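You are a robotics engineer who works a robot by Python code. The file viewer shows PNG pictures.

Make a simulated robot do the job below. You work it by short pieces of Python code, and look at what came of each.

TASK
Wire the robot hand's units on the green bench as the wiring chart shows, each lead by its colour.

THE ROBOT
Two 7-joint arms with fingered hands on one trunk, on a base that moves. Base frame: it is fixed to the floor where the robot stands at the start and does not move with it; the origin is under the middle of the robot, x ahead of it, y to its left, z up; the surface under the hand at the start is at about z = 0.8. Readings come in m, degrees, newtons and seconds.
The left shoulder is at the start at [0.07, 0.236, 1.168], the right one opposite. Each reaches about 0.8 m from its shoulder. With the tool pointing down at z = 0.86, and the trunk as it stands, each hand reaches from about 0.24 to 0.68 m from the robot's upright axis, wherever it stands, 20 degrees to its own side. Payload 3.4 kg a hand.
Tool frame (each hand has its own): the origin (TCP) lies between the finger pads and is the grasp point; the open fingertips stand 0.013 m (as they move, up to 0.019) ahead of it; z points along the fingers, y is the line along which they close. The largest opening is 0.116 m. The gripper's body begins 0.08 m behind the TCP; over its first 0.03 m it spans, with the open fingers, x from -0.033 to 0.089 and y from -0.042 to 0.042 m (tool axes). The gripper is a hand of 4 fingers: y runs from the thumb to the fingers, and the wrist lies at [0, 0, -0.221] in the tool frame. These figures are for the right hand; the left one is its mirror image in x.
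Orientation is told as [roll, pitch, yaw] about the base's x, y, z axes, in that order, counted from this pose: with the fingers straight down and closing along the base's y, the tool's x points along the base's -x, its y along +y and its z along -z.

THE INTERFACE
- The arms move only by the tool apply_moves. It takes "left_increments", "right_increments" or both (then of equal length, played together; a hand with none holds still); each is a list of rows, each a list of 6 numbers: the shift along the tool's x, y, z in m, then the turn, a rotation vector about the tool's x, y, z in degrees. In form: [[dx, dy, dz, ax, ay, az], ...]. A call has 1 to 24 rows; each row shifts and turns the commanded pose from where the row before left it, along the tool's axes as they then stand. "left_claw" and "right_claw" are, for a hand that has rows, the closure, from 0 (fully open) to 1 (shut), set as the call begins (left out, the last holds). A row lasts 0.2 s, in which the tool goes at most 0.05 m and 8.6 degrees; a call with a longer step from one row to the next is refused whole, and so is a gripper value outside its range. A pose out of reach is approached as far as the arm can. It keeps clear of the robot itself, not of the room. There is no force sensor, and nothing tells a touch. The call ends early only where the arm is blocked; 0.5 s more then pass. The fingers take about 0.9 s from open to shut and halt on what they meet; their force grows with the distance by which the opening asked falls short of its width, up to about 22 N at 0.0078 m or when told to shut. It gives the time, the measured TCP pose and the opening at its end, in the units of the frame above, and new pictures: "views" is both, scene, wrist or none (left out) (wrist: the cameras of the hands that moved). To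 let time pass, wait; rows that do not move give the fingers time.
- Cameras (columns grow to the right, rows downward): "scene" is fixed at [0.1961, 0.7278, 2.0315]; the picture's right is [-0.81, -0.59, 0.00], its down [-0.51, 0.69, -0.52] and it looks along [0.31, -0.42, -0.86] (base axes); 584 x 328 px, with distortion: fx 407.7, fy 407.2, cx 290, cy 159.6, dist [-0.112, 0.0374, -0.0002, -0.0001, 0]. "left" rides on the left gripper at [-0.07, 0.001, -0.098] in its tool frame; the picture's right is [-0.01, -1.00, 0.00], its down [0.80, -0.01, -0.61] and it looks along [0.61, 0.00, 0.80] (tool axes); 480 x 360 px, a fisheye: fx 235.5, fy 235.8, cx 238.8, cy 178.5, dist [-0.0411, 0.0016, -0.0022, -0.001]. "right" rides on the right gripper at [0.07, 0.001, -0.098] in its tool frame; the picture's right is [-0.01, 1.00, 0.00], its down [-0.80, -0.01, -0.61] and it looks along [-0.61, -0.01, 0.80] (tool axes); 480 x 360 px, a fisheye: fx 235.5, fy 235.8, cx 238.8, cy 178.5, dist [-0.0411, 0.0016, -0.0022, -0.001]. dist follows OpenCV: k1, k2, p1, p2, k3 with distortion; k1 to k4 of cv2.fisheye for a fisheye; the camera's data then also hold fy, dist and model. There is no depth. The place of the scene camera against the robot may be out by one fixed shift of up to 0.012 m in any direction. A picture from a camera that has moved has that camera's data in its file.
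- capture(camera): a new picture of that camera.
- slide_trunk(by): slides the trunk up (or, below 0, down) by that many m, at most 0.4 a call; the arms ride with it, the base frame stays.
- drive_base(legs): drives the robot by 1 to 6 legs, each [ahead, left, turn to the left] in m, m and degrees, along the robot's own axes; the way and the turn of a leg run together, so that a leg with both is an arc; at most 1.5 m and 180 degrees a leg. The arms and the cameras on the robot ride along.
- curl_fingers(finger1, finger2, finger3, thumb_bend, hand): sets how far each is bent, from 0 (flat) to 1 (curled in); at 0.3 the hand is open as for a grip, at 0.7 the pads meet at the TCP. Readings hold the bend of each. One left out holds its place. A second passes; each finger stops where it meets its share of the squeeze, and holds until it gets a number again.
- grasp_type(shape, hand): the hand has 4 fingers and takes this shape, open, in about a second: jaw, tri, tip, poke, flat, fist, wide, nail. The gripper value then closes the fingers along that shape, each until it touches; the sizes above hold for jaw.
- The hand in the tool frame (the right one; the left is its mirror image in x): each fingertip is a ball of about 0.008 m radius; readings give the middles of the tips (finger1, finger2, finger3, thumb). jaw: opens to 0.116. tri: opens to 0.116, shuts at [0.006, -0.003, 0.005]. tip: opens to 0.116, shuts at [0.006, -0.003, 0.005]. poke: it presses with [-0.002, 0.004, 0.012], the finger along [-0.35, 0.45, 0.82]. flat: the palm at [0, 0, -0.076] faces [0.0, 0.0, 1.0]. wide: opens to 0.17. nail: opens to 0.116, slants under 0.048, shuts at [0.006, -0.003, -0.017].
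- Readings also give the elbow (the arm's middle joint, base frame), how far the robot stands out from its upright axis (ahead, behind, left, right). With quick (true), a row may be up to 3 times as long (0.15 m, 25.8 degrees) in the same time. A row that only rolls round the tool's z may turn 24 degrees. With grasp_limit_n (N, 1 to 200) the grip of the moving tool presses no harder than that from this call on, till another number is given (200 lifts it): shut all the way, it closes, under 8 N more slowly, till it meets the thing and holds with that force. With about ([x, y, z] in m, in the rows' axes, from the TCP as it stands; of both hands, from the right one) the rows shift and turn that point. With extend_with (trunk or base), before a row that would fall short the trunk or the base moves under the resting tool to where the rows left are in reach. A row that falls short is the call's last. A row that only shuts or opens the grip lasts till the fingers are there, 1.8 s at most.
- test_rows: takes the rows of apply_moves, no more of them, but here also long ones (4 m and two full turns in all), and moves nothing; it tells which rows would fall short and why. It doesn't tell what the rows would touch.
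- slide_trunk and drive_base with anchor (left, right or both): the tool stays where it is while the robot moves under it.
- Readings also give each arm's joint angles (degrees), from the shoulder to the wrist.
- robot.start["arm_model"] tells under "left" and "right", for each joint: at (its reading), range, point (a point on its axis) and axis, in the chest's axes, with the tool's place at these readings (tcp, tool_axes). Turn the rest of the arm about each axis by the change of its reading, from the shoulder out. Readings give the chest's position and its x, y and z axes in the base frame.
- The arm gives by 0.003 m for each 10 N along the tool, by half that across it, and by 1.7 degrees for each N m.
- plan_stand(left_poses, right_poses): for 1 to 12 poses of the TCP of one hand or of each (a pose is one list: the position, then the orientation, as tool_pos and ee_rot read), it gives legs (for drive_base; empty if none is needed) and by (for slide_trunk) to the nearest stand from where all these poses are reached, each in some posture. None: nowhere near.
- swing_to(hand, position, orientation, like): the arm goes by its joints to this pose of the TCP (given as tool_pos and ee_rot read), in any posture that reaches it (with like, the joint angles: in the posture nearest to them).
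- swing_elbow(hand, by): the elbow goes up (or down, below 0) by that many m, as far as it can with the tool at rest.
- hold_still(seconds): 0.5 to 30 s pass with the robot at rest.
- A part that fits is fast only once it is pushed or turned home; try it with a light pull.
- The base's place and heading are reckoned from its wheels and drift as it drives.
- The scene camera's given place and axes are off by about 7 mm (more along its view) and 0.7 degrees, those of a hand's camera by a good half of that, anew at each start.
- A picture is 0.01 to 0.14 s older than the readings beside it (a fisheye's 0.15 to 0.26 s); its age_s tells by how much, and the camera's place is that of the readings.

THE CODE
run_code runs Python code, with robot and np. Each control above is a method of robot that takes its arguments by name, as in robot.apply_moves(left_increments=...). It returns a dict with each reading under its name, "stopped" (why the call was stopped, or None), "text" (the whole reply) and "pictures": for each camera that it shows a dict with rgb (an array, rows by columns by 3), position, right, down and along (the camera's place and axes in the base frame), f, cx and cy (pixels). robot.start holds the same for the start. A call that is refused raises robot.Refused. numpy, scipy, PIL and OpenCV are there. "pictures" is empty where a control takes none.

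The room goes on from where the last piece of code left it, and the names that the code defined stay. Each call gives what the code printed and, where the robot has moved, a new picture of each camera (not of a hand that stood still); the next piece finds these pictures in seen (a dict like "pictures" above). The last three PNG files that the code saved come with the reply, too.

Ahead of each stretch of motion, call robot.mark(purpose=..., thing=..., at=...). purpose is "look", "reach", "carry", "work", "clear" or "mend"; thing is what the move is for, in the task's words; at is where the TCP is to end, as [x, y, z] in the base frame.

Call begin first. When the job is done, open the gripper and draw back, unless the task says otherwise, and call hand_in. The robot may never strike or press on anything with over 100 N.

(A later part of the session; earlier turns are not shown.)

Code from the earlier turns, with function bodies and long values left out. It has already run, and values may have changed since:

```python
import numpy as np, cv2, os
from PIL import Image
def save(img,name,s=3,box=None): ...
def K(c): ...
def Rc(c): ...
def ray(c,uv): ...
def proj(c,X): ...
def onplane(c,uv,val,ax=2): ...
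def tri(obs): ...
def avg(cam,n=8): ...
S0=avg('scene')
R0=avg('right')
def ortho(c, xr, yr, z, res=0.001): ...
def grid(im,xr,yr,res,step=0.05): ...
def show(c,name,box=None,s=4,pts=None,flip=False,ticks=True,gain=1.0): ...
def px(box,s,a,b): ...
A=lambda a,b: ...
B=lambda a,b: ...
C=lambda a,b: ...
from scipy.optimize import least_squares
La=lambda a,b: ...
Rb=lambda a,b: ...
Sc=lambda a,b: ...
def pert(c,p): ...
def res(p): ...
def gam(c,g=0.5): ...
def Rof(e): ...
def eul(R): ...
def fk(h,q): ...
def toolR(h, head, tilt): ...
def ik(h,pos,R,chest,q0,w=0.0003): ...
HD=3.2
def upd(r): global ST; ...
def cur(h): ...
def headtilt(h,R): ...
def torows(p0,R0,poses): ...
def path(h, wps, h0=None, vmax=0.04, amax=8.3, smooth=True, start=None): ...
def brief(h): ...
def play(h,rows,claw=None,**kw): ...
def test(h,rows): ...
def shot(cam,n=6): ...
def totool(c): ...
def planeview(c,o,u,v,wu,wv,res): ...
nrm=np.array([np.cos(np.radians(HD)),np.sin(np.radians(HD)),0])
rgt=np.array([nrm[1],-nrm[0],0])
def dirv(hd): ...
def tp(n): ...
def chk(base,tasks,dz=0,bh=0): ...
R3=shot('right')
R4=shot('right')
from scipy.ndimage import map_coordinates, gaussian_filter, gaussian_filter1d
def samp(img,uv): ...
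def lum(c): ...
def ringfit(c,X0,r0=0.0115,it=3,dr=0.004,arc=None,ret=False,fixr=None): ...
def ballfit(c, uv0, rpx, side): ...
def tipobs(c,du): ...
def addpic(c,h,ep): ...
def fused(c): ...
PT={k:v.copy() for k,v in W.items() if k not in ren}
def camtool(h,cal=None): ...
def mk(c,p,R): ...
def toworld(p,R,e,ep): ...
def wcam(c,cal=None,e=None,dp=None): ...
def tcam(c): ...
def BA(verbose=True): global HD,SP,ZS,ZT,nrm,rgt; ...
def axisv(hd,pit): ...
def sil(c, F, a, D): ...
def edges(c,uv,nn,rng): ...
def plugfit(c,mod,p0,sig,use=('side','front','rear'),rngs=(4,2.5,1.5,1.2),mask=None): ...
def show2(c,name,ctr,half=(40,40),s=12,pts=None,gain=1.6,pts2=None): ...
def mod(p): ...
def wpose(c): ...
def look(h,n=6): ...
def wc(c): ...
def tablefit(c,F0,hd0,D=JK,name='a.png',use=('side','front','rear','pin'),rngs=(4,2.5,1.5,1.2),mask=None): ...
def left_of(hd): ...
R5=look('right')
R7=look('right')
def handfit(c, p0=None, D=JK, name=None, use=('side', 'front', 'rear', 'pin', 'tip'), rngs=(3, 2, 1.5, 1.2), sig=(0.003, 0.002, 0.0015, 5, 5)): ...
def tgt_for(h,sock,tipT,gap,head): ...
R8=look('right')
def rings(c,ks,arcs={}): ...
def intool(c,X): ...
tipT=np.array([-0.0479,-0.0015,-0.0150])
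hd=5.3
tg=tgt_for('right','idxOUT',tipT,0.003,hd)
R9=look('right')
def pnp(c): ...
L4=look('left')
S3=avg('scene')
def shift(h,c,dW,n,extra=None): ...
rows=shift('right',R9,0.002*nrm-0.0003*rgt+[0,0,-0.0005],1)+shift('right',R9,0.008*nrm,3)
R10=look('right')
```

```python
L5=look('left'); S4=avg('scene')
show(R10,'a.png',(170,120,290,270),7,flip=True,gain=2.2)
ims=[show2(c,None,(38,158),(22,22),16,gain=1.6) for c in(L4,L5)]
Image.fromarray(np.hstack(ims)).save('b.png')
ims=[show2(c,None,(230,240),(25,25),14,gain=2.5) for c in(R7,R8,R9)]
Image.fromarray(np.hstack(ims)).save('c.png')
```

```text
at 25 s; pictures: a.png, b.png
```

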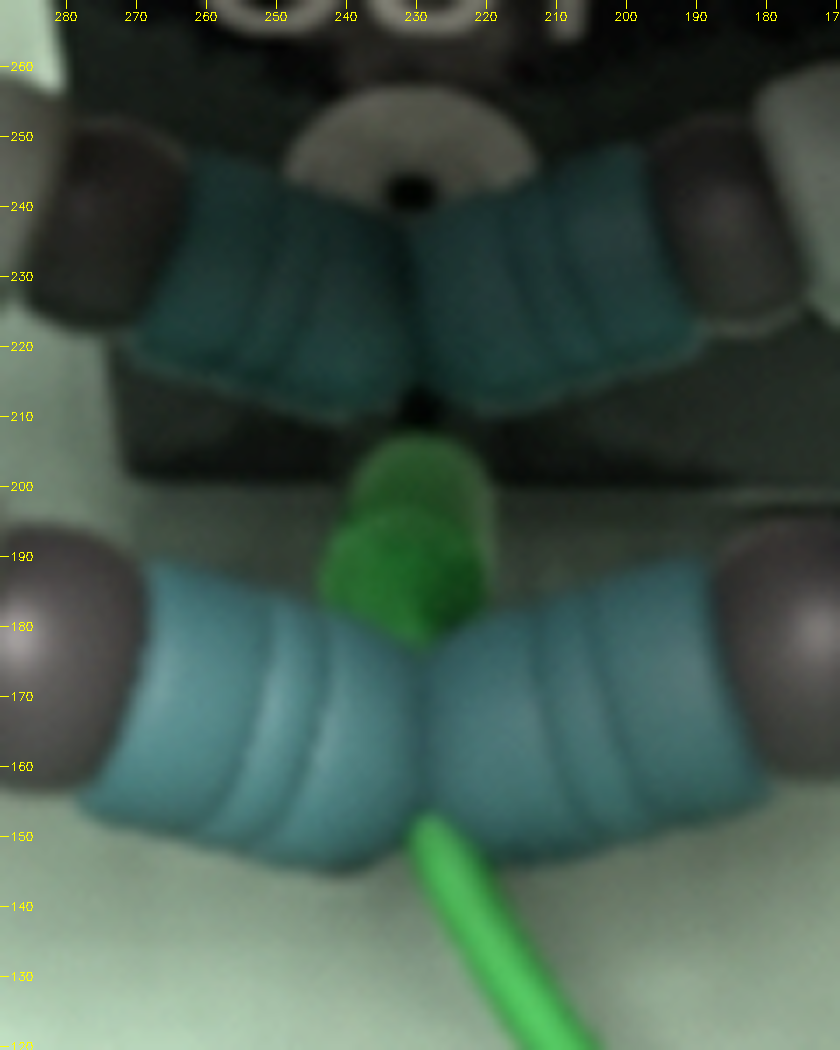

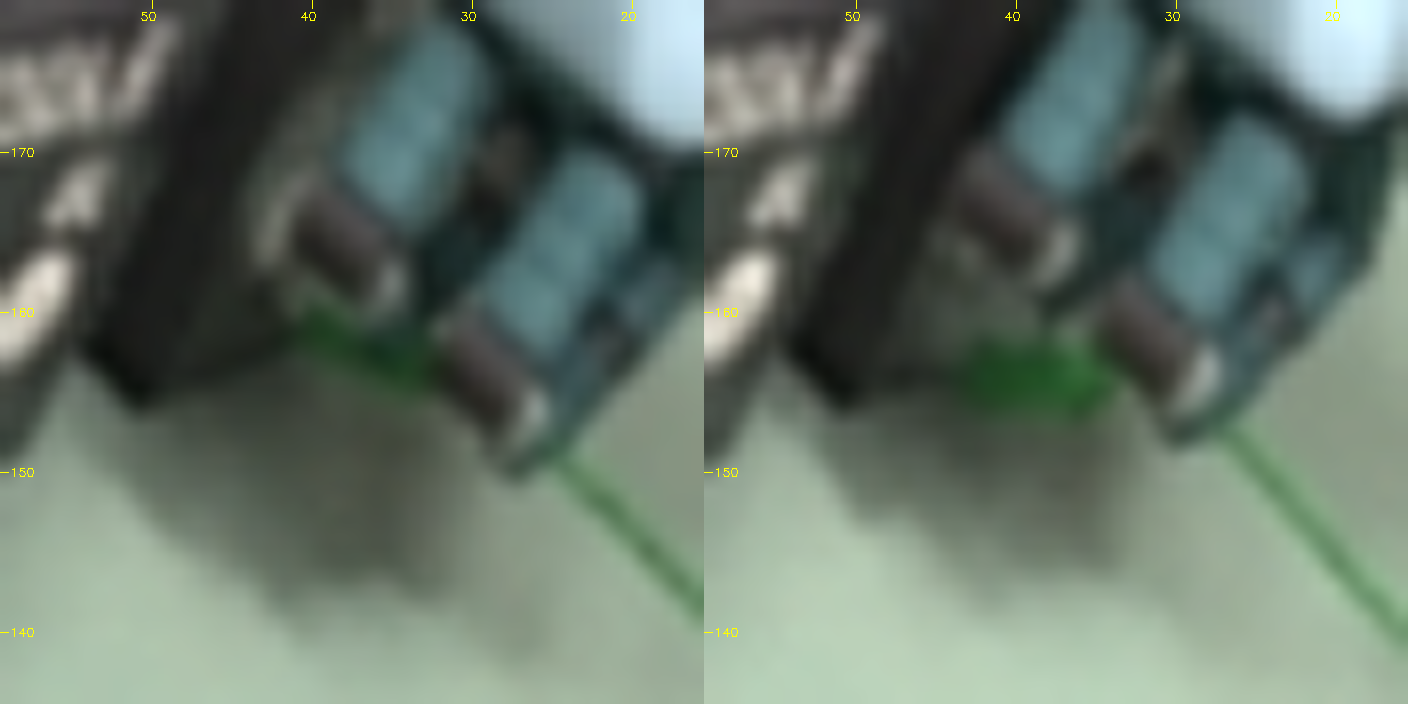

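```python
# joint fit of the plug on the bench from R4 and R5 with free height, pitch and sizes
def multifit(cs,mod,p0,sig,use,rngs=(2.5,1.5,1.2)):
    p=np.array(p0,float);p0=p.copy();sig=np.array(sig,float)
    for rng in rngs:
        data=[]
        for c in cs:
            P_,N,lab=sil(c,*mod(p)); uv=proj(c,P_); nn=proj(c,P_+N*1e-4)-uv
            for l in set(lab)-{'tip'}:
                idx=np.where(lab==l)[0]
                for g in ([idx] if l in('front','rear') else np.split(idx,2)):
                    t=np.gradient(uv[g],axis=0); n=np.stack([-t[:,1],t[:,0]],1); nn[g]=n*np.sign((n*nn[g]).sum(1))[:,None]
            nn/=np.linalg.norm(nn,axis=1)[:,None]; o,st=edges(c,uv,nn,rng)
            data.append((c,uv+nn*o[:,None],nn,np.isin(lab,use)*np.clip(st/8,0,1)))
        s=least_squares(lambda q:np.r_[np.concatenate([w*((proj(c,sil(c,*mod(q))[0])-E)*nn).sum(1)/0.4 for c,E,nn,w in data]),(q-p0)/sig],p,loss='soft_l1',x_scale=sig);p=s.x
    return p,np.sqrt(np.diag(np.linalg.inv(s.jac.T@s.jac))),s.cost
mod=lambda p:(p[:3],axisv(p[3],p[4]),(p[5],p[6],0.003,0.01,0.0018,p[7]))
p,sd,cost=multifit([wc(R4),wc(R5)],mod,[0.5048,-0.3098,0.807,74,0,0.006,0.0273,0.0136],[.003,.003,.003,3,5,.001,.003,.003],('side','front','rear','tip'))
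print(p.round(4),sd.round(4),cost); F,a,D=mod(p); print('in tool at R5',intool(R5,F)*1000,intool(R5,F+a*D[5])*1000, 'tool z',wpose(R4)[0],wpose(R5)[0])
rings(L4,['bat','touch','cTOUCH','cPOWER','bus','midOUT','midIN']); pnp(L4)
pw,Rw=wpose(R9); wl=wc(L4)
pts=[pw+Rw@np.array([x,-0.001,-0.0148+dz]) for x in(-0.0328,-0.019,-0.0055) for dz in(-.006,.006)]+[pw+Rw@np.array([-0.0468,-0.001,-0.0148])]
tips=R9['tips']@Rw.T+pw
show2(L4,'a.png',(38,158),(16,14),36,gain=2.2,pts=proj(wl,pts),pts2=proj(wl,np.r_[tips,[PT['idxOUT']]]))
print(proj(wl,pts).round(1))
```

```text
[ 5.04300e-01 -3.07200e-01  8.04300e-01  7.46655e+01  4.09460e+00
  6.40000e-03  2.67000e-02  1.27000e-02] [2.0000e-04 4.0000e-04 5.0000e-04 3.7920e-01 1.4382e+00 1.0000e-04
 6.0000e-04 5.0000e-04] 47.13851239743568
in tool at R5 [-36.71769818   1.7526636  -12.19770769] [-49.3912666    1.90741197 -13.1450329 ] tool z [ 0.4980863  -0.34548153  0.839987  ] [ 0.49586035 -0.34298628  0.79221272]
  bat [295.6 110.1] 11.34 [-0.   0.7 -0.7] 0.19 82
  touch [217.1 121. ] 11.27 [-0.   0.1 -0.6] 0.19 64
  cTOUCH [150.1 134.5] 11.34 [ 0.  -0.7 -0.5] 0.37 51
  cPOWER [125.4 140.4] 10.95 [ 0.  -0.2 -0.3] 0.5 55
  bus [104.5 146.2] 10.99 [ 0.  -0.4  0.1] 0.63 53
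  midOUT [ 70.  156.1] 10.44 [-0.   0.5 -0.7] 0.6 48
  midIN [ 57.6 160.2] 11.34 [-0.   0.2 -0.2] 0.71 45
pnp [ 0.4 -0.1 -0.1] [-0.01 -0.03 -0.03] 1.7
[[ 36.6 164.4]
 [ 38.1 161. ]
 [ 33.5 161.7]
 [ 35.1 158.2]
 [ 30.5 159. ]
 [ 32.2 155.5]
 [ 40.4 165.4]]
at 25 s; pictures: a.png
```

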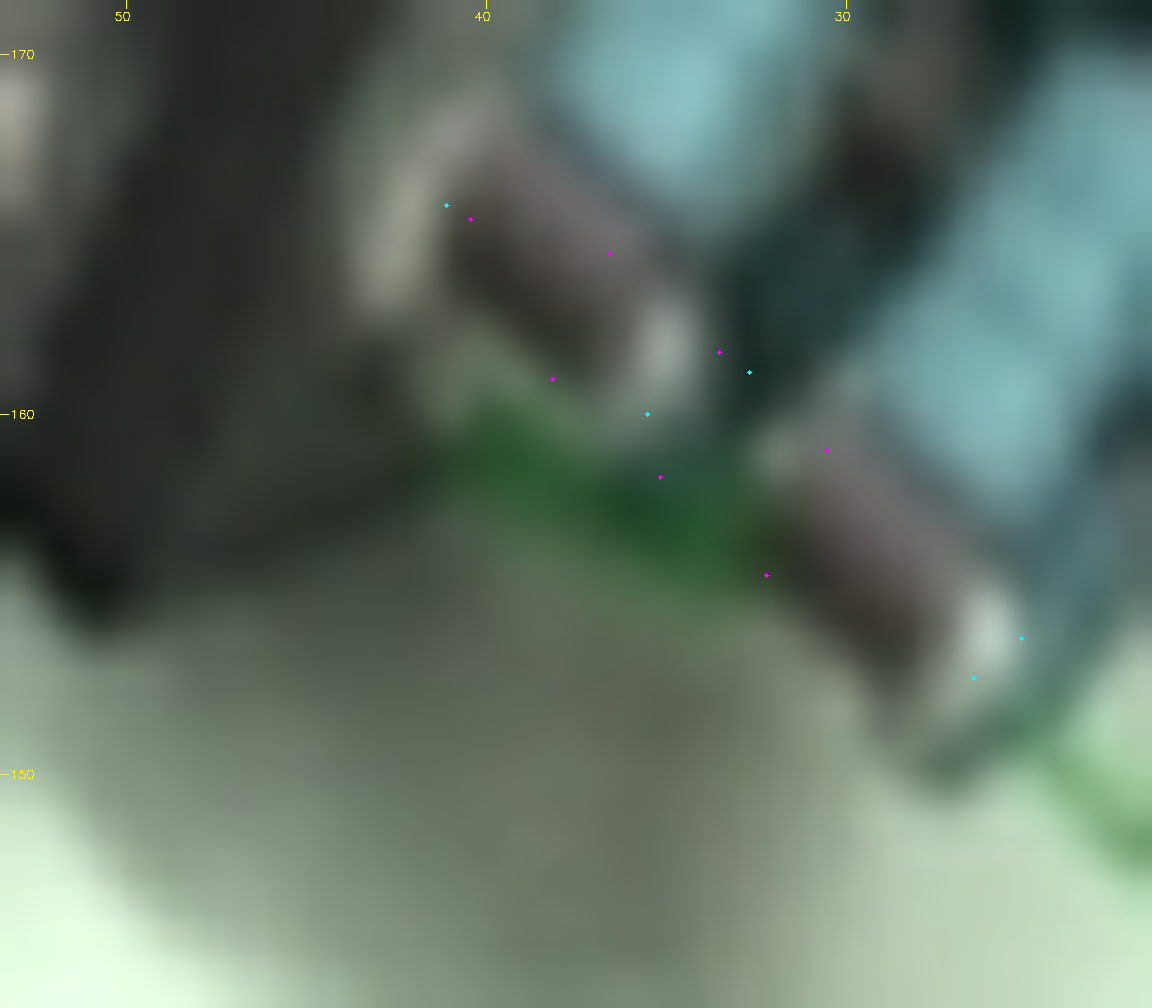

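View /workdir/runs/start0/c.png

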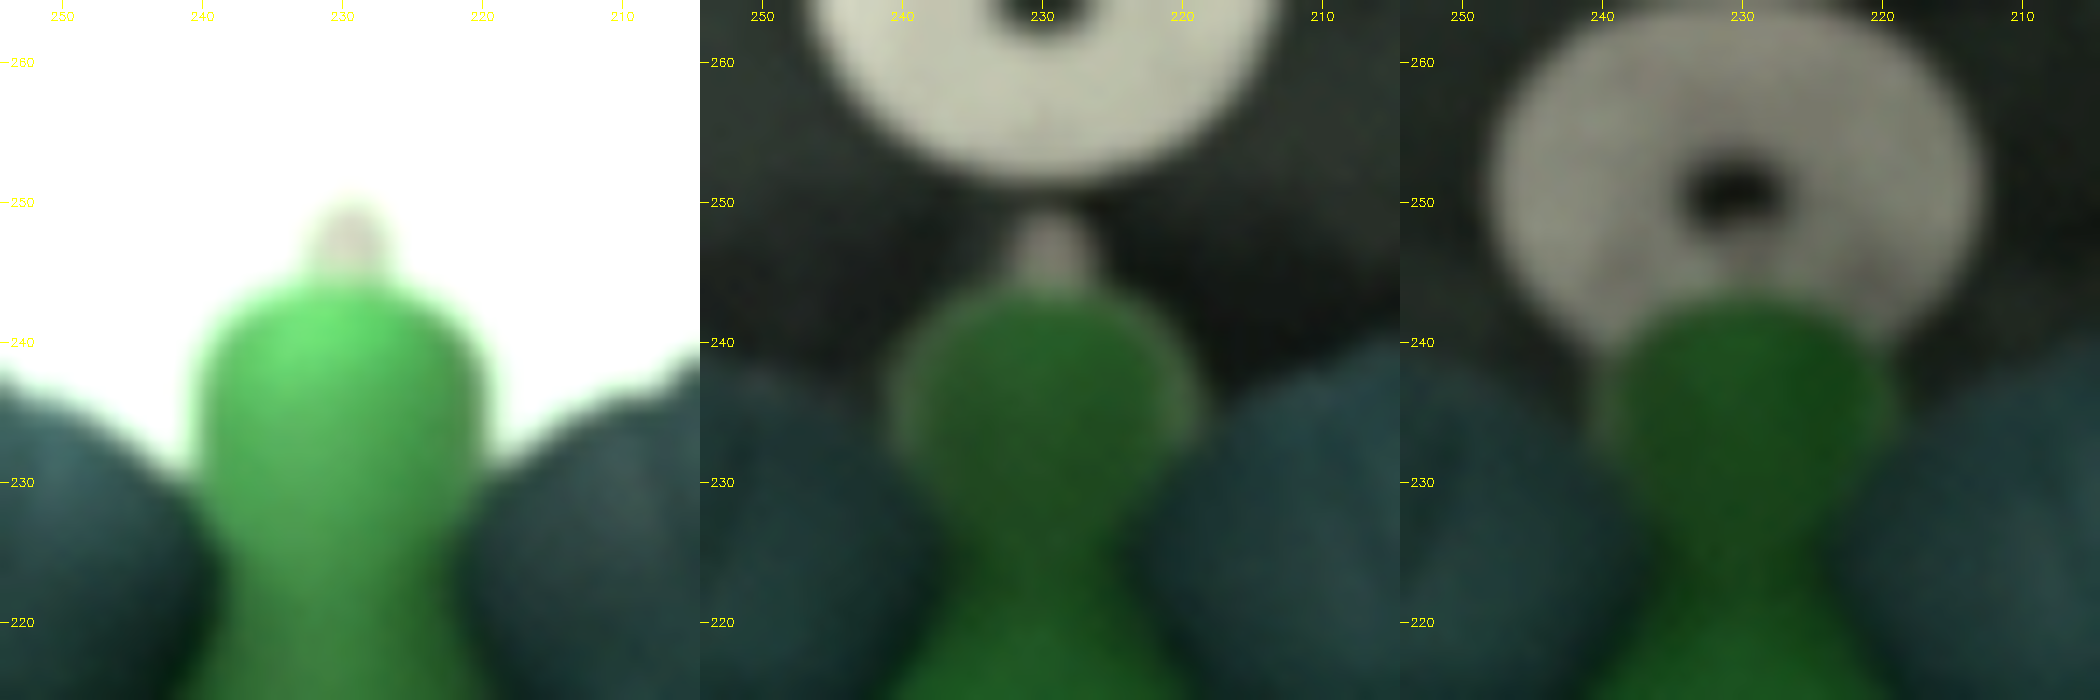

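```python
def bottom(c,sock,offs):
    w=wc(c); g=c['rgb'].astype(float).sum(2); zs=np.arange(0.790,0.810,0.0001); out=[]
    for o in offs:
        X=PT[sock]+o*rgt; P_=np.tile(X,(len(zs),1)); P_[:,2]=zs; v=np.mean([samp(g,proj(w,P_+rgt*k)) for k in(-.001,0,.001)],0); d=-gaussian_filter1d(v,5,order=1,mode='nearest'); out.append((round(zs[d.argmax()],4),round(d.max()*10)))
    return out
print(bottom(R10,'idxOUT',[-.025,-.015,.015,.03]),bottom(R10,'midOUT',[-.02,0,.015]),bottom(R10,'thOUT',[0,.02,.04]))
print(bottom(R8,'midOUT',[-.02,0,.015]),bottom(R8,'thOUT',[0,.02,.04]))
print(bottom(R9,'midOUT',[-.02,0,.015]),bottom(R9,'thOUT',[0,.02,.04]))
print(bottom(L4,'bat',[-.03,0,.03]),bottom(L4,'touch',[-.03,0,.03]),bottom(L4,'cPOWER',[-.03,0,.03]))
print(bottom(R3,'midOUT',[-.02,0,.03,.06]),bottom(R0,'midOUT',[-.02,0,.03,.06]),bottom(R4,'idxIN',[-.05,-.02,0,.02]),bottom(R5,'idxIN',[-.02,0,.02]))
show(R10,'a.png',(330,180,480,300),8,flip=True,gain=2)
```

```text
[(np.float64(0.8007), 19), (np.float64(0.8004), 15), (np.float64(0.8007), 12), (np.float64(0.8012), 14)] [(np.float64(0.8005), 34), (np.float64(0.8005), 34), (np.float64(0.8004), 40)] [(np.float64(0.8008), 28), (np.float64(0.8009), 27), (np.float64(0.8009), 25)]
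[(np.float64(0.8006), 43), (np.float64(0.8005), 42), (np.float64(0.8004), 41)] [(np.float64(0.8008), 32), (np.float64(0.8011), 29), (np.float64(0.8008), 30)]
[(np.float64(0.8006), 36), (np.float64(0.8006), 38), (np.float64(0.8003), 37)] [(np.float64(0.8006), 24), (np.float64(0.8005), 23), (np.float64(0.8007), 25)]
[(np.float64(0.8), 30), (np.float64(0.8009), 23), (np.float64(0.8012), 29)] [(np.float64(0.7995), 28), (np.float64(0.7998), 28), (np.float64(0.7997), 21)] [(np.float64(0.8001), 21), (np.float64(0.8028), 19), (np.float64(0.8028), 19)]
[(np.float64(0.8028), 11), (np.float64(0.8024), 12), (np.float64(0.8033), 11), (np.float64(0.8036), 11)] [(np.float64(0.8011), 21), (np.float64(0.7998), 16), (np.float64(0.8011), 16), (np.float64(0.8017), 18)] [(np.float64(0.8086), 10), (np.float64(0.8), 32), (np.float64(0.7999), 35), (np.float64(0.7997), 38)] [(np.float64(0.7995), 40), (np.float64(0.7993), 39), (np.float64(0.7993), 43)]
at 25 s; pictures: a.png
```

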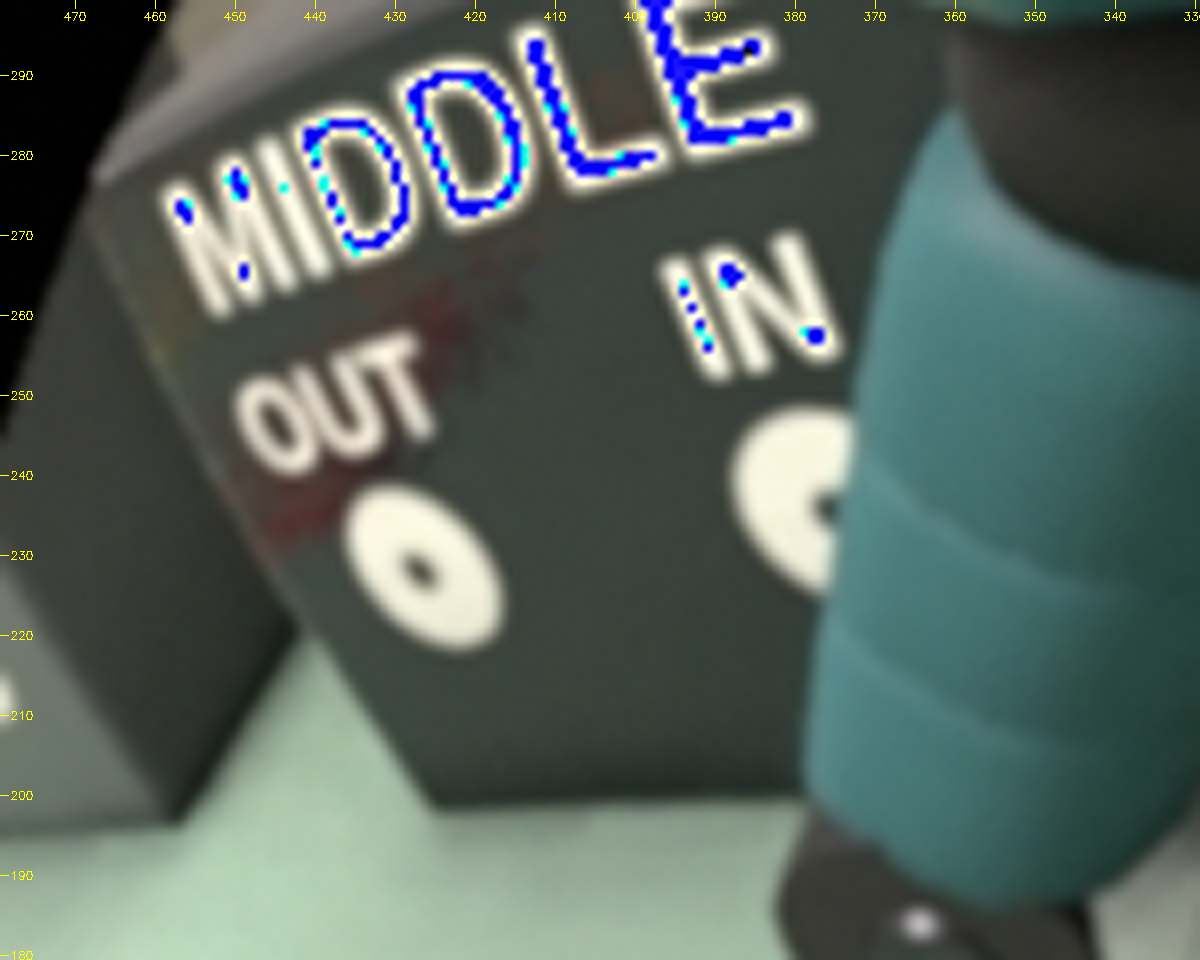

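```python
_show,_show2=show,show2
def show(c,name,box=None,s=4,pts=None,flip=False,ticks=True,gain=1.0): return _show(c,name,box,s,pts,flip,ticks,float(gain))
def show2(c,name,ctr,half=(40,40),s=12,pts=None,gain=1.6,pts2=None): return _show2(c,name,ctr,half,s,pts,float(gain),pts2)
ZT=0.7999
pw,Rw=wpose(R10)
tg=pw-0.05*nrm; tg[2]=0.806
robot.mark(purpose="mend",thing="green lead's first plug, slipped in the pinch",at=list(tg))
rows=path('right',[(pw-0.02*nrm,5,0),(tg,5,0)],start=(pw,Rw),vmax=0.012)
r=play('right',rows)
r=play('right',[[0,0,0,0,0,0]],claw=0.78)
R11=look('right'); print(R11['tips'],wpose(R11)[0])
show(R11,'a.png',(140,100,340,290),6,flip=True,gain=1.8)
```

```text
right pos [ 0.6747 -0.2297  0.8078] head/tilt [ 5. -0.] rot [-0.1, 0.0, 5.0] w 0.0 q [70.3, 43.8, -86.7, 89.3, -104.4, 79.4, 131.3] elbow [0.4473, -0.4263, 1.0939] t 26.1 stopped None
right pos [ 0.6746 -0.2298  0.8077] head/tilt [ 5.  -0.1] rot [-0.1, 0.1, 5.0] w 0.0266 q [70.3, 43.8, -86.7, 89.2, -104.3, 79.5, 131.2] elbow [0.4473, -0.4263, 1.0939] t 27.1 stopped None
[[ 0.0188  0.0209 -0.0165]
 [-0.0193  0.0203 -0.0167]
 [-0.0195 -0.021  -0.0175]
 [ 0.0187 -0.0212 -0.0175]] [ 0.6728642  -0.22888395  0.80736726]
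at 27 s; pictures: scene, right, a.png
```

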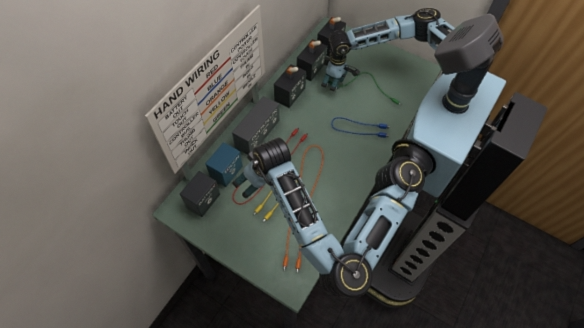

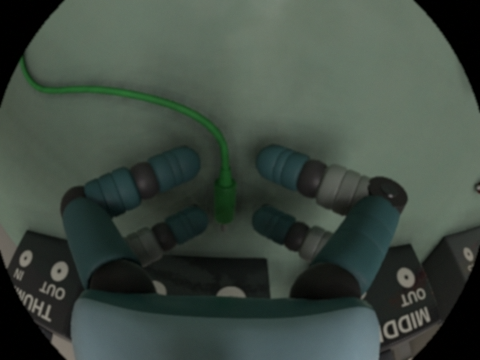

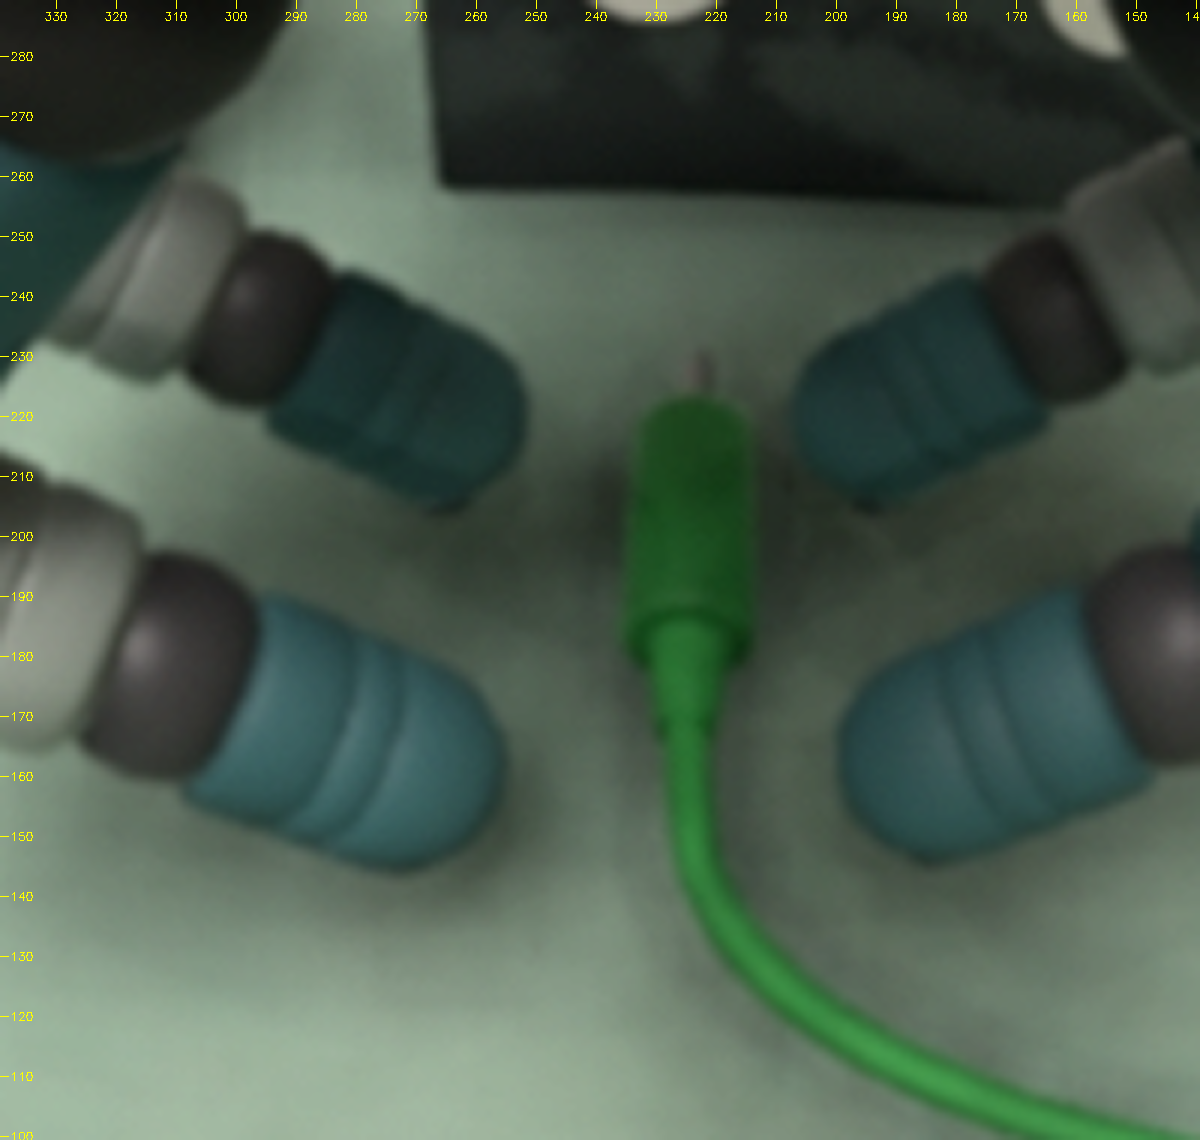

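```python
rings(R11,['midOUT','thOUT','thIN']); pnp(R11)
print(bottom(R11,'idxOUT',[-.025,-.015,0,.015,.03]))
ZT=0.8001
JK=(0.006,0.0273,0.0033,0.010,0.0018,0.0133)
w=wc(R11); F0=onplane(w,[(223.5,217)],ZT+.006)[0]
F,hd=tablefit(R11,F0,1,D=JK,name=None); print(intool(R11,F)*1000)
tg=F-(0.0165+0.019)*dirv(hd); tg[2]=0.788
st=wpose(R11); print(st[0],tg)
rows=path('right',[(np.r_[tg[:2],0.797],hd,0)],start=st,vmax=0.006)
rows+=[[0,0,0.005,0,0,0],[0,0,0.004,0,0,0]]
robot.mark(purpose="mend",thing="green lead's first plug, new grip",at=list(tg))
r=play('right',rows)
R12=look('right'); print(R12['tips'],wpose(R12)[0])
rings(R12,['midOUT','thOUT','thIN']); pnp(R12); print(wpose(R12)[0],bottom(R12,'idxOUT',[-.025,-.015,0,.015,.03]))
F,hd=tablefit(R12,F,hd,D=JK,name=None); print(intool(R12,F)*1000)
show(R12,'a.png',(140,100,340,290),6,flip=True,gain=1.8)
```

```text
midOUT [405.6 277. ] 11.43 [-0.1  1.   0.6] 0.09 80
  thOUT [ 58.8 270.7] 11.35 [-0.   0.4  0.2] 0.09 80
  thIN [ 25.2 257.9] 11.41 [-0.   0.2  0.2] 0.15 72
pnp [ 0.3 -0.5 -0.4] [-0.06  0.02 -0.03] 0.9
[(np.float64(0.8004), 47), (np.float64(0.8001), 41), (np.float64(0.8002), 33), (np.float64(0.8001), 32), (np.float64(0.8001), 23)]
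plug [ 0.7061 -0.2307  2.8024] [2.000e-04 2.000e-04 5.385e-01]
[-32.67391058  -4.19164347   0.76402993]
[ 0.67313633 -0.22938605  0.80691726] [ 0.67059477 -0.23238974  0.788     ]
right pos [ 0.6709 -0.2335  0.7912] head/tilt [2.6 0.1] rot [0.0, -0.1, 2.6] w 0.0264 q [68.4, 44.0, -87.2, 88.5, -105.4, 77.3, 133.2] elbow [0.4438, -0.4271, 1.0891] t 28.5 stopped None
[[ 0.0189  0.0211 -0.0186]
 [-0.019   0.0214 -0.0179]
 [-0.0188 -0.0212 -0.0175]
 [ 0.0187 -0.0212 -0.0175]] [ 0.66919828 -0.23240284  0.79100579]
  midOUT [417.  287.1] 11.39 [-0.   0.3  0.3] 0.09 82
  thOUT [ 63.9 292.1] 11.37 [ 0.  -0.5  0.2] 0.09 84
  thIN [ 29.7 278.2] 11.44 [ 0.  -0.7  0.1] 0.16 75
pnp [ 0.3  0.  -0.3] [-0.02  0.02  0.02] 0.3
[ 0.66954065 -0.23237836  0.7907111 ] [(np.float64(0.8), 56), (np.float64(0.8), 41), (np.float64(0.7999), 40), (np.float64(0.7998), 36), (np.float64(0.8), 35)]
plug [ 0.7062 -0.2315  0.8203] [1.000e-04 1.000e-04 4.548e-01]
[-36.71762282  -0.82422948 -15.31136854]
at 29 s; pictures: scene, right, a.png
```

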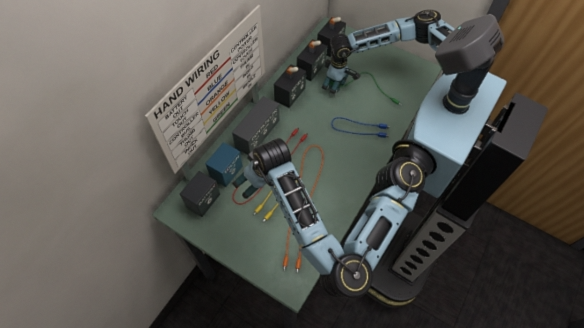

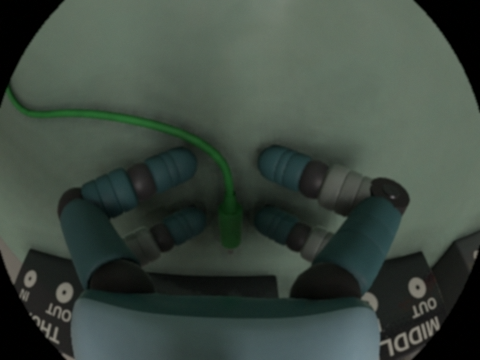

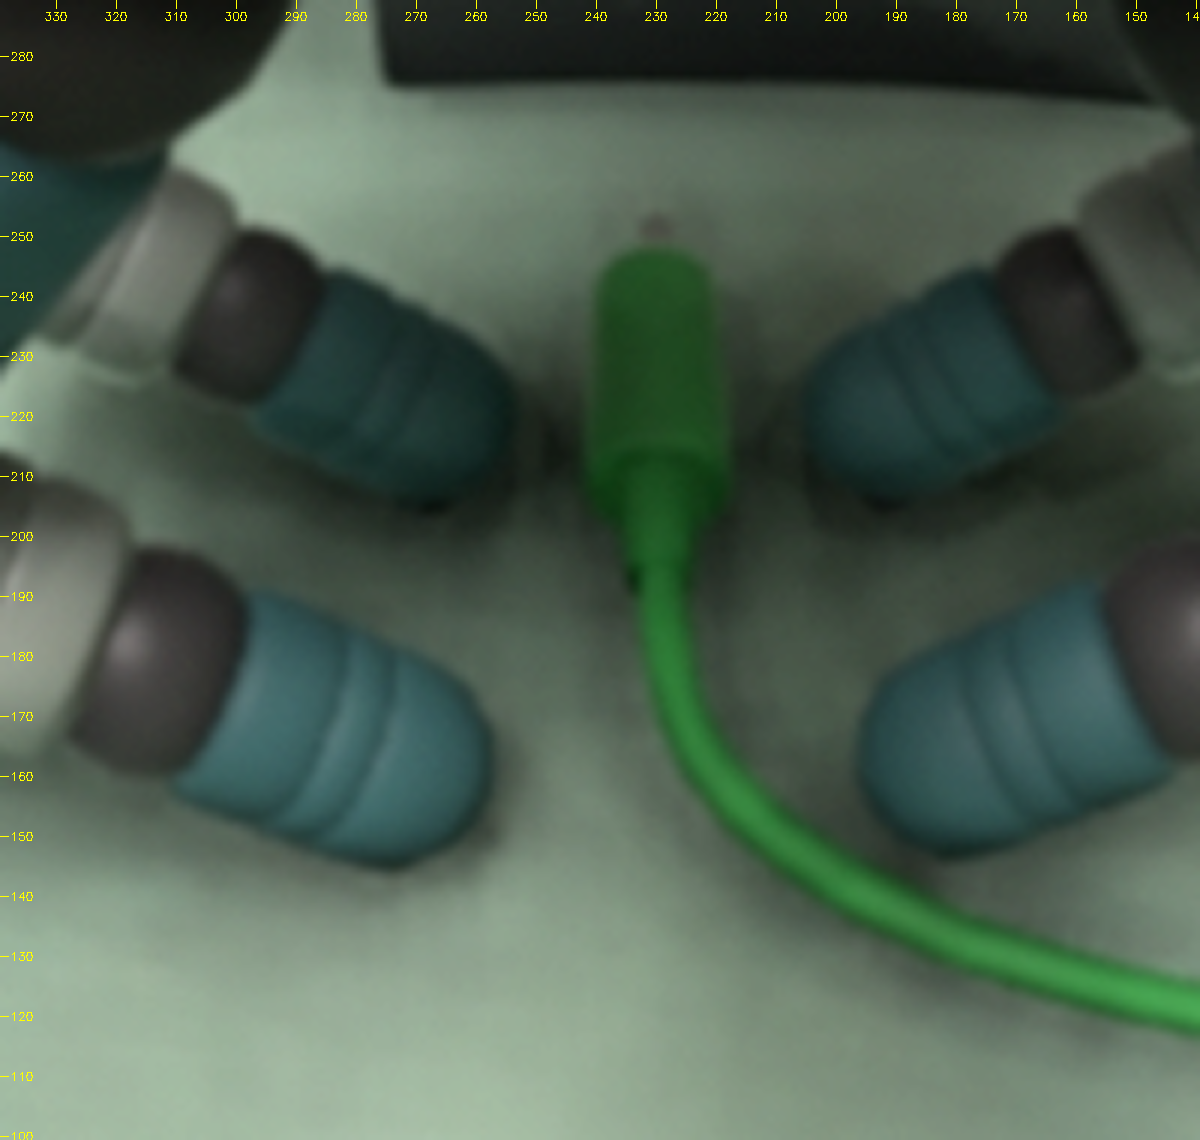

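```python
r=play('right',[[0,0,-0.002,0,0,0]]+[[0,0,0,0,0,0]]*3,claw=1.0,grasp_limit_n=5)
R13=look('right',3); print(R13['tips'],wpose(R13)[0])
rings(R13,['midOUT','thOUT','thIN']); pnp(R13); print(wpose(R13)[0])
F,hd=tablefit(R13,F,hd,D=JK,name=None); print(intool(R13,F)*1000)
p,F_,a,im=handfit(R13,[0.0365,0,-0.0153,0,0],D=JK,sig=(.003,.002,.0004,5,3))
Image.fromarray(im).save('a.png')
show(R13,'b.png',(140,100,340,290),6,flip=True,gain=1.8)
```

```text
right pos [ 0.6704 -0.2347  0.7915] head/tilt [2.6 0. ] rot [0.0, 0.0, 2.6] w 0.0008 q [68.5, 44.0, -87.1, 88.5, -105.2, 77.6, 133.1] elbow [0.4438, -0.4271, 1.0891] t 30.0 stopped None
[[ 0.0186  0.0092 -0.0162]
 [-0.0194  0.0129 -0.0175]
 [-0.0187 -0.0132 -0.0183]
 [ 0.0194 -0.0067 -0.0159]] [ 0.66880252 -0.23341765  0.79068328]
  midOUT [417.9 286.1] 11.46 [-0.1  1.3 -1.1] 0.09 82
  thOUT [ 64.2 291.3] 11.41 [ 0.1 -1.6 -1.2] 0.09 83
  thIN [ 30.  277.6] 11.45 [ 0.1 -2.1 -1.1] 0.11 75
pnp [1.3 0.2 0.7] [-0.    0.    0.02] 2.5
[ 0.67013732 -0.23325523  0.79134249]
plug [ 0.7055 -0.2334 -2.5488] [1.000e-04 1.000e-04 6.062e-01]
[-35.31150315  -1.79782319 -14.74126089]
in hand [ 34.4  -1.7 -15.2] [-4.8 -2.2] sd [0.6 0.1 0.4] [0.5 0.8] tip [-47.7  -2.8 -14.7]
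at 30 s; pictures: scene, right, a.png, b.png
```

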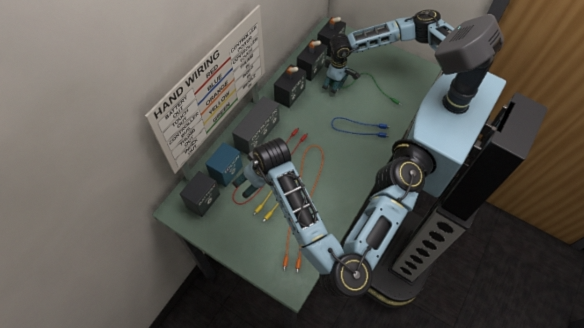

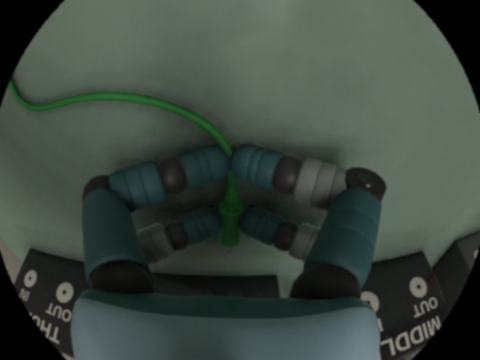

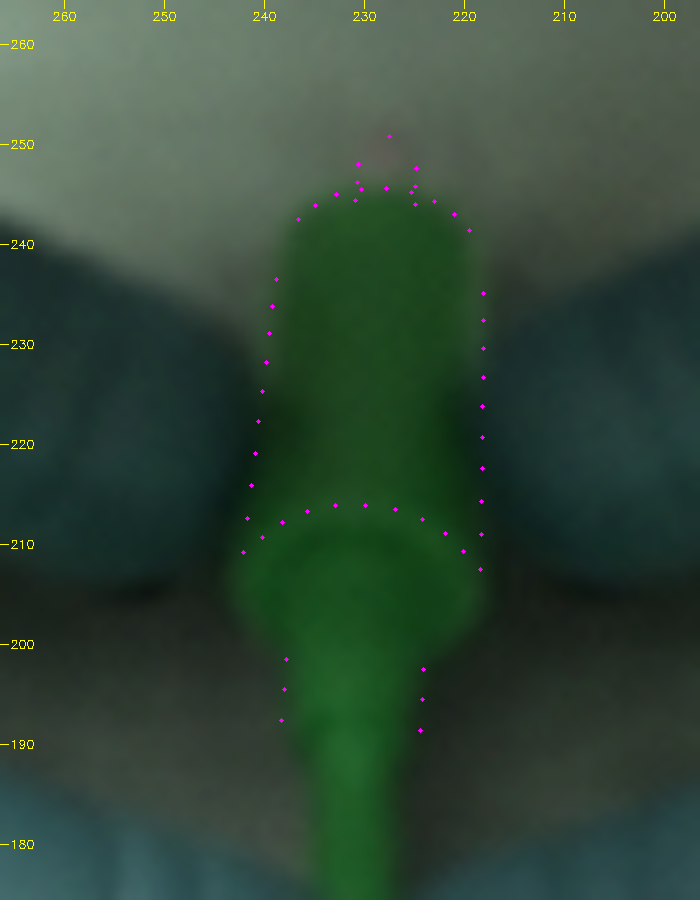

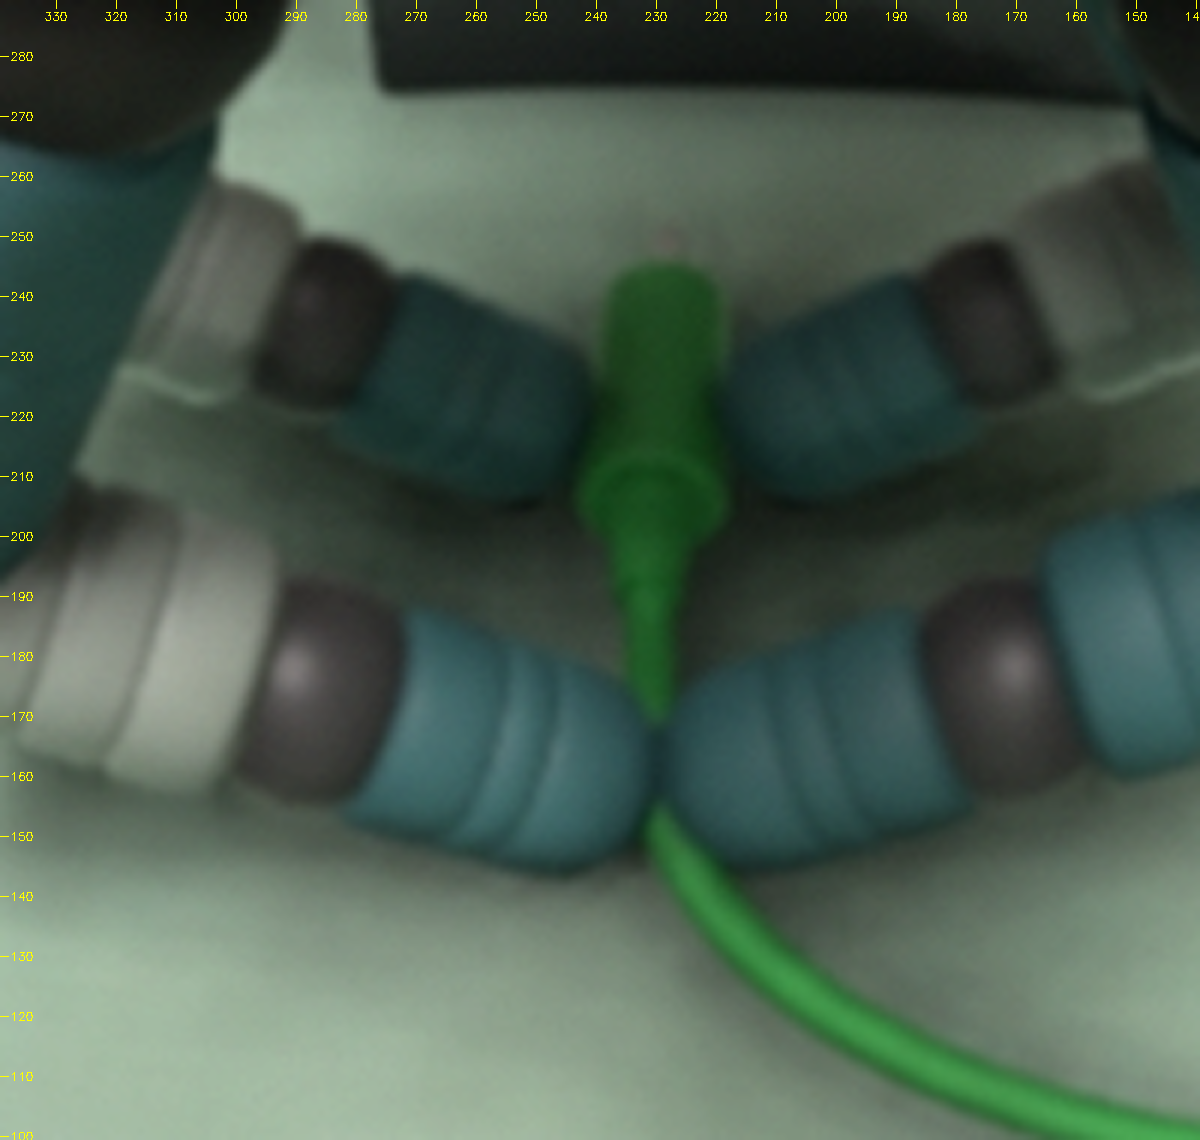

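```python
tipT=np.array([-0.0486,-0.0029,-0.0147]); hd=HD+3
tg=tgt_for('right','idxOUT',tipT,0.009,hd)+[0,0,0.002]
pw,Rw=wpose(R13)
robot.mark(purpose="carry",thing="green lead's first plug to INDEX OUT",at=list(tg))
rows=path('right',[(pw+[0,0,0.025],3.5,0),(tg,hd,0)],start=(pw-[0,0,0.001],Rw),vmax=0.009)
r=play('right',rows)
R14=look('right',3); print(R14['tips'],wpose(R14)[0])
rings(R14,['idxOUT','midOUT','thOUT'],{'idxOUT':(-50,230)}); pnp(R14); print('hole',intool(R14,PT['idxOUT'])*1000)
p,F_,a,im=handfit(R14,[0.0353,-0.0018,-0.0147,-5,0],D=JK,sig=(.003,.002,.0004,5,3))
show2(R14,'a.png',(230,235),(35,40),14,gain=2,pts=[R14['obs']['idxOUT']])
Image.fromarray(im).save('b.png')
```

```text
right pos [ 0.7057 -0.2283  0.8262] head/tilt [5.7 0.3] rot [-0.2, -0.3, 5.7] w 0.0014 q [72.5, 39.2, -85.0, 81.4, -102.9, 81.7, 126.6] elbow [0.4616, -0.4104, 1.0974] t 32.5 stopped None
[[ 0.0192  0.008  -0.0166]
 [-0.0196  0.0124 -0.018 ]
 [-0.0195 -0.0119 -0.0184]
 [ 0.0189 -0.0051 -0.0176]] [ 0.70436416 -0.22686478  0.82551062]
  idxOUT [227.5 256.5] 11.06 [-0.   0.1  1. ] 0.05 48
  midOUT [412.6 243.3] 11.33 [ 0.  -1.   0.9] 0.09 81
  thOUT [ 48.1 232.7] 11.27 [-0.   0.8  0.9] 0.09 76
pnp [-0.7 -0.1 -0.5] [0.   0.01 0.02] 0.9
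hole [-58.44832457  -3.53301261 -12.81982552]
in hand [ 34.8  -1.  -14.9] [-4.5 -4.1] sd [0.6 0.1 0.4] [0.4 0.6] tip [-48.   -2.1 -13.9]
at 33 s; pictures: scene, right, a.png, b.png
```

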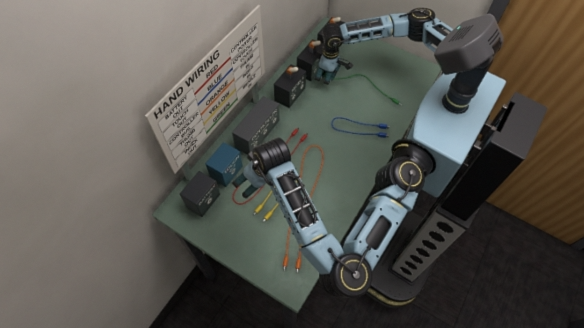

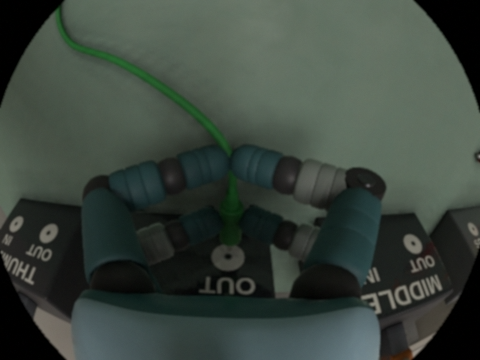

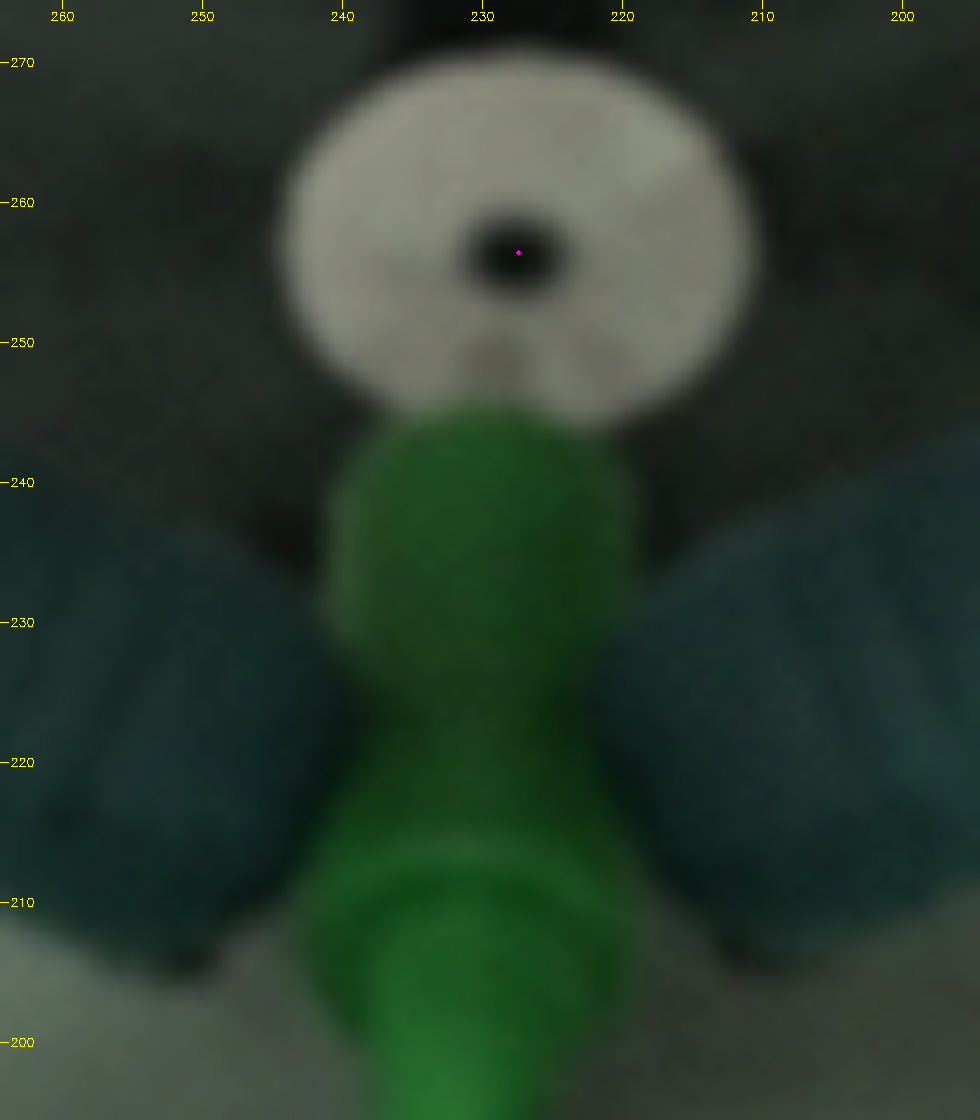

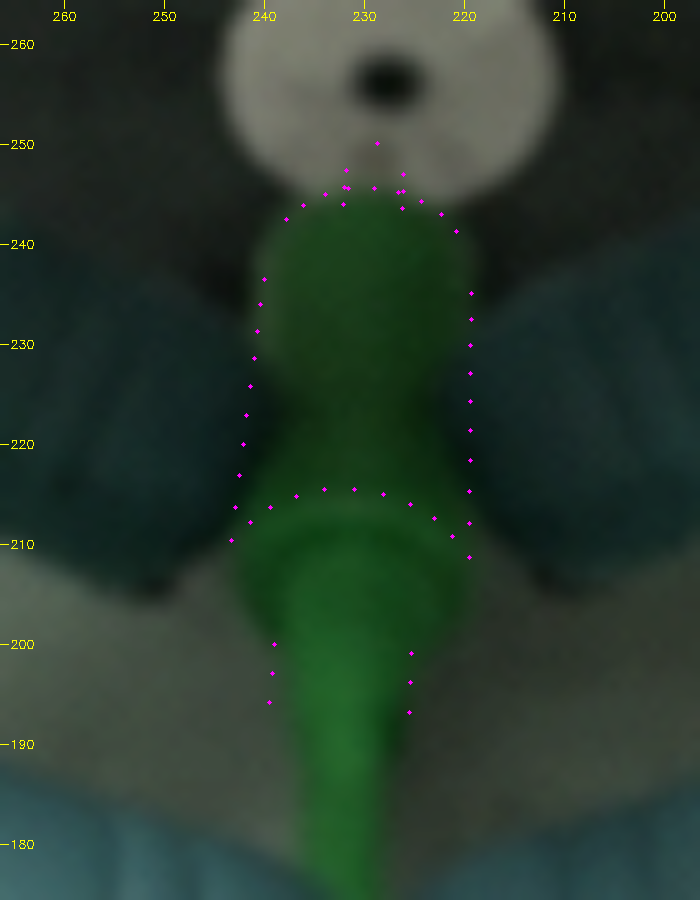

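```python
L6=look('left',10); L6['dp']=L4['dp']
rings(L6,['bat','touch','cTOUCH','cPOWER','bus','midOUT','midIN']); pnp(L6)
pw,Rw=wpose(R14); wl=wc(L6)
pts=[pw+Rw@np.array([x,-0.001,-0.0147+dz]) for x in(-0.035,-0.021,-0.008) for dz in(-.006,.006)]+[pw+Rw@np.array([-0.0485,-0.002,-0.0147])]
tips=R14['tips']@Rw.T+pw
show2(L6,'a.png',(36,158),(16,14),36,gain=2.2,pts=proj(wl,pts),pts2=proj(wl,np.r_[tips,[PT['idxOUT']]]))
R14b=look('right',3); show2(R14b,'b.png',(230,235),(35,40),14,gain=2)
```

```text
bat [295.6 110. ] 11.34 [-0.   0.6 -0.3] 0.19 87
  touch [217.  120.9] 11.33 [-0.   0.  -0.3] 0.21 68
  cTOUCH [150.1 134.5] 11.44 [ 0.  -0.7 -0.3] 0.4 54
  cPOWER [125.4 140.4] 10.99 [ 0.  -0.2 -0. ] 0.47 57
  bus [104.5 146.2] 10.84 [ 0.  -0.2  0.3] 0.69 54
  midOUT [ 69.7 156.2] 10.62 [ 0.  -0.4 -0.3] 0.47 51
  midIN [ 57.6 160.1] 11.36 [ 0.  -0.  -0.3] 0.73 47
pnp [ 0.5 -0.2 -0.2] [-0.   -0.04 -0.02] 1.5
at 33 s; pictures: a.png, b.png
```

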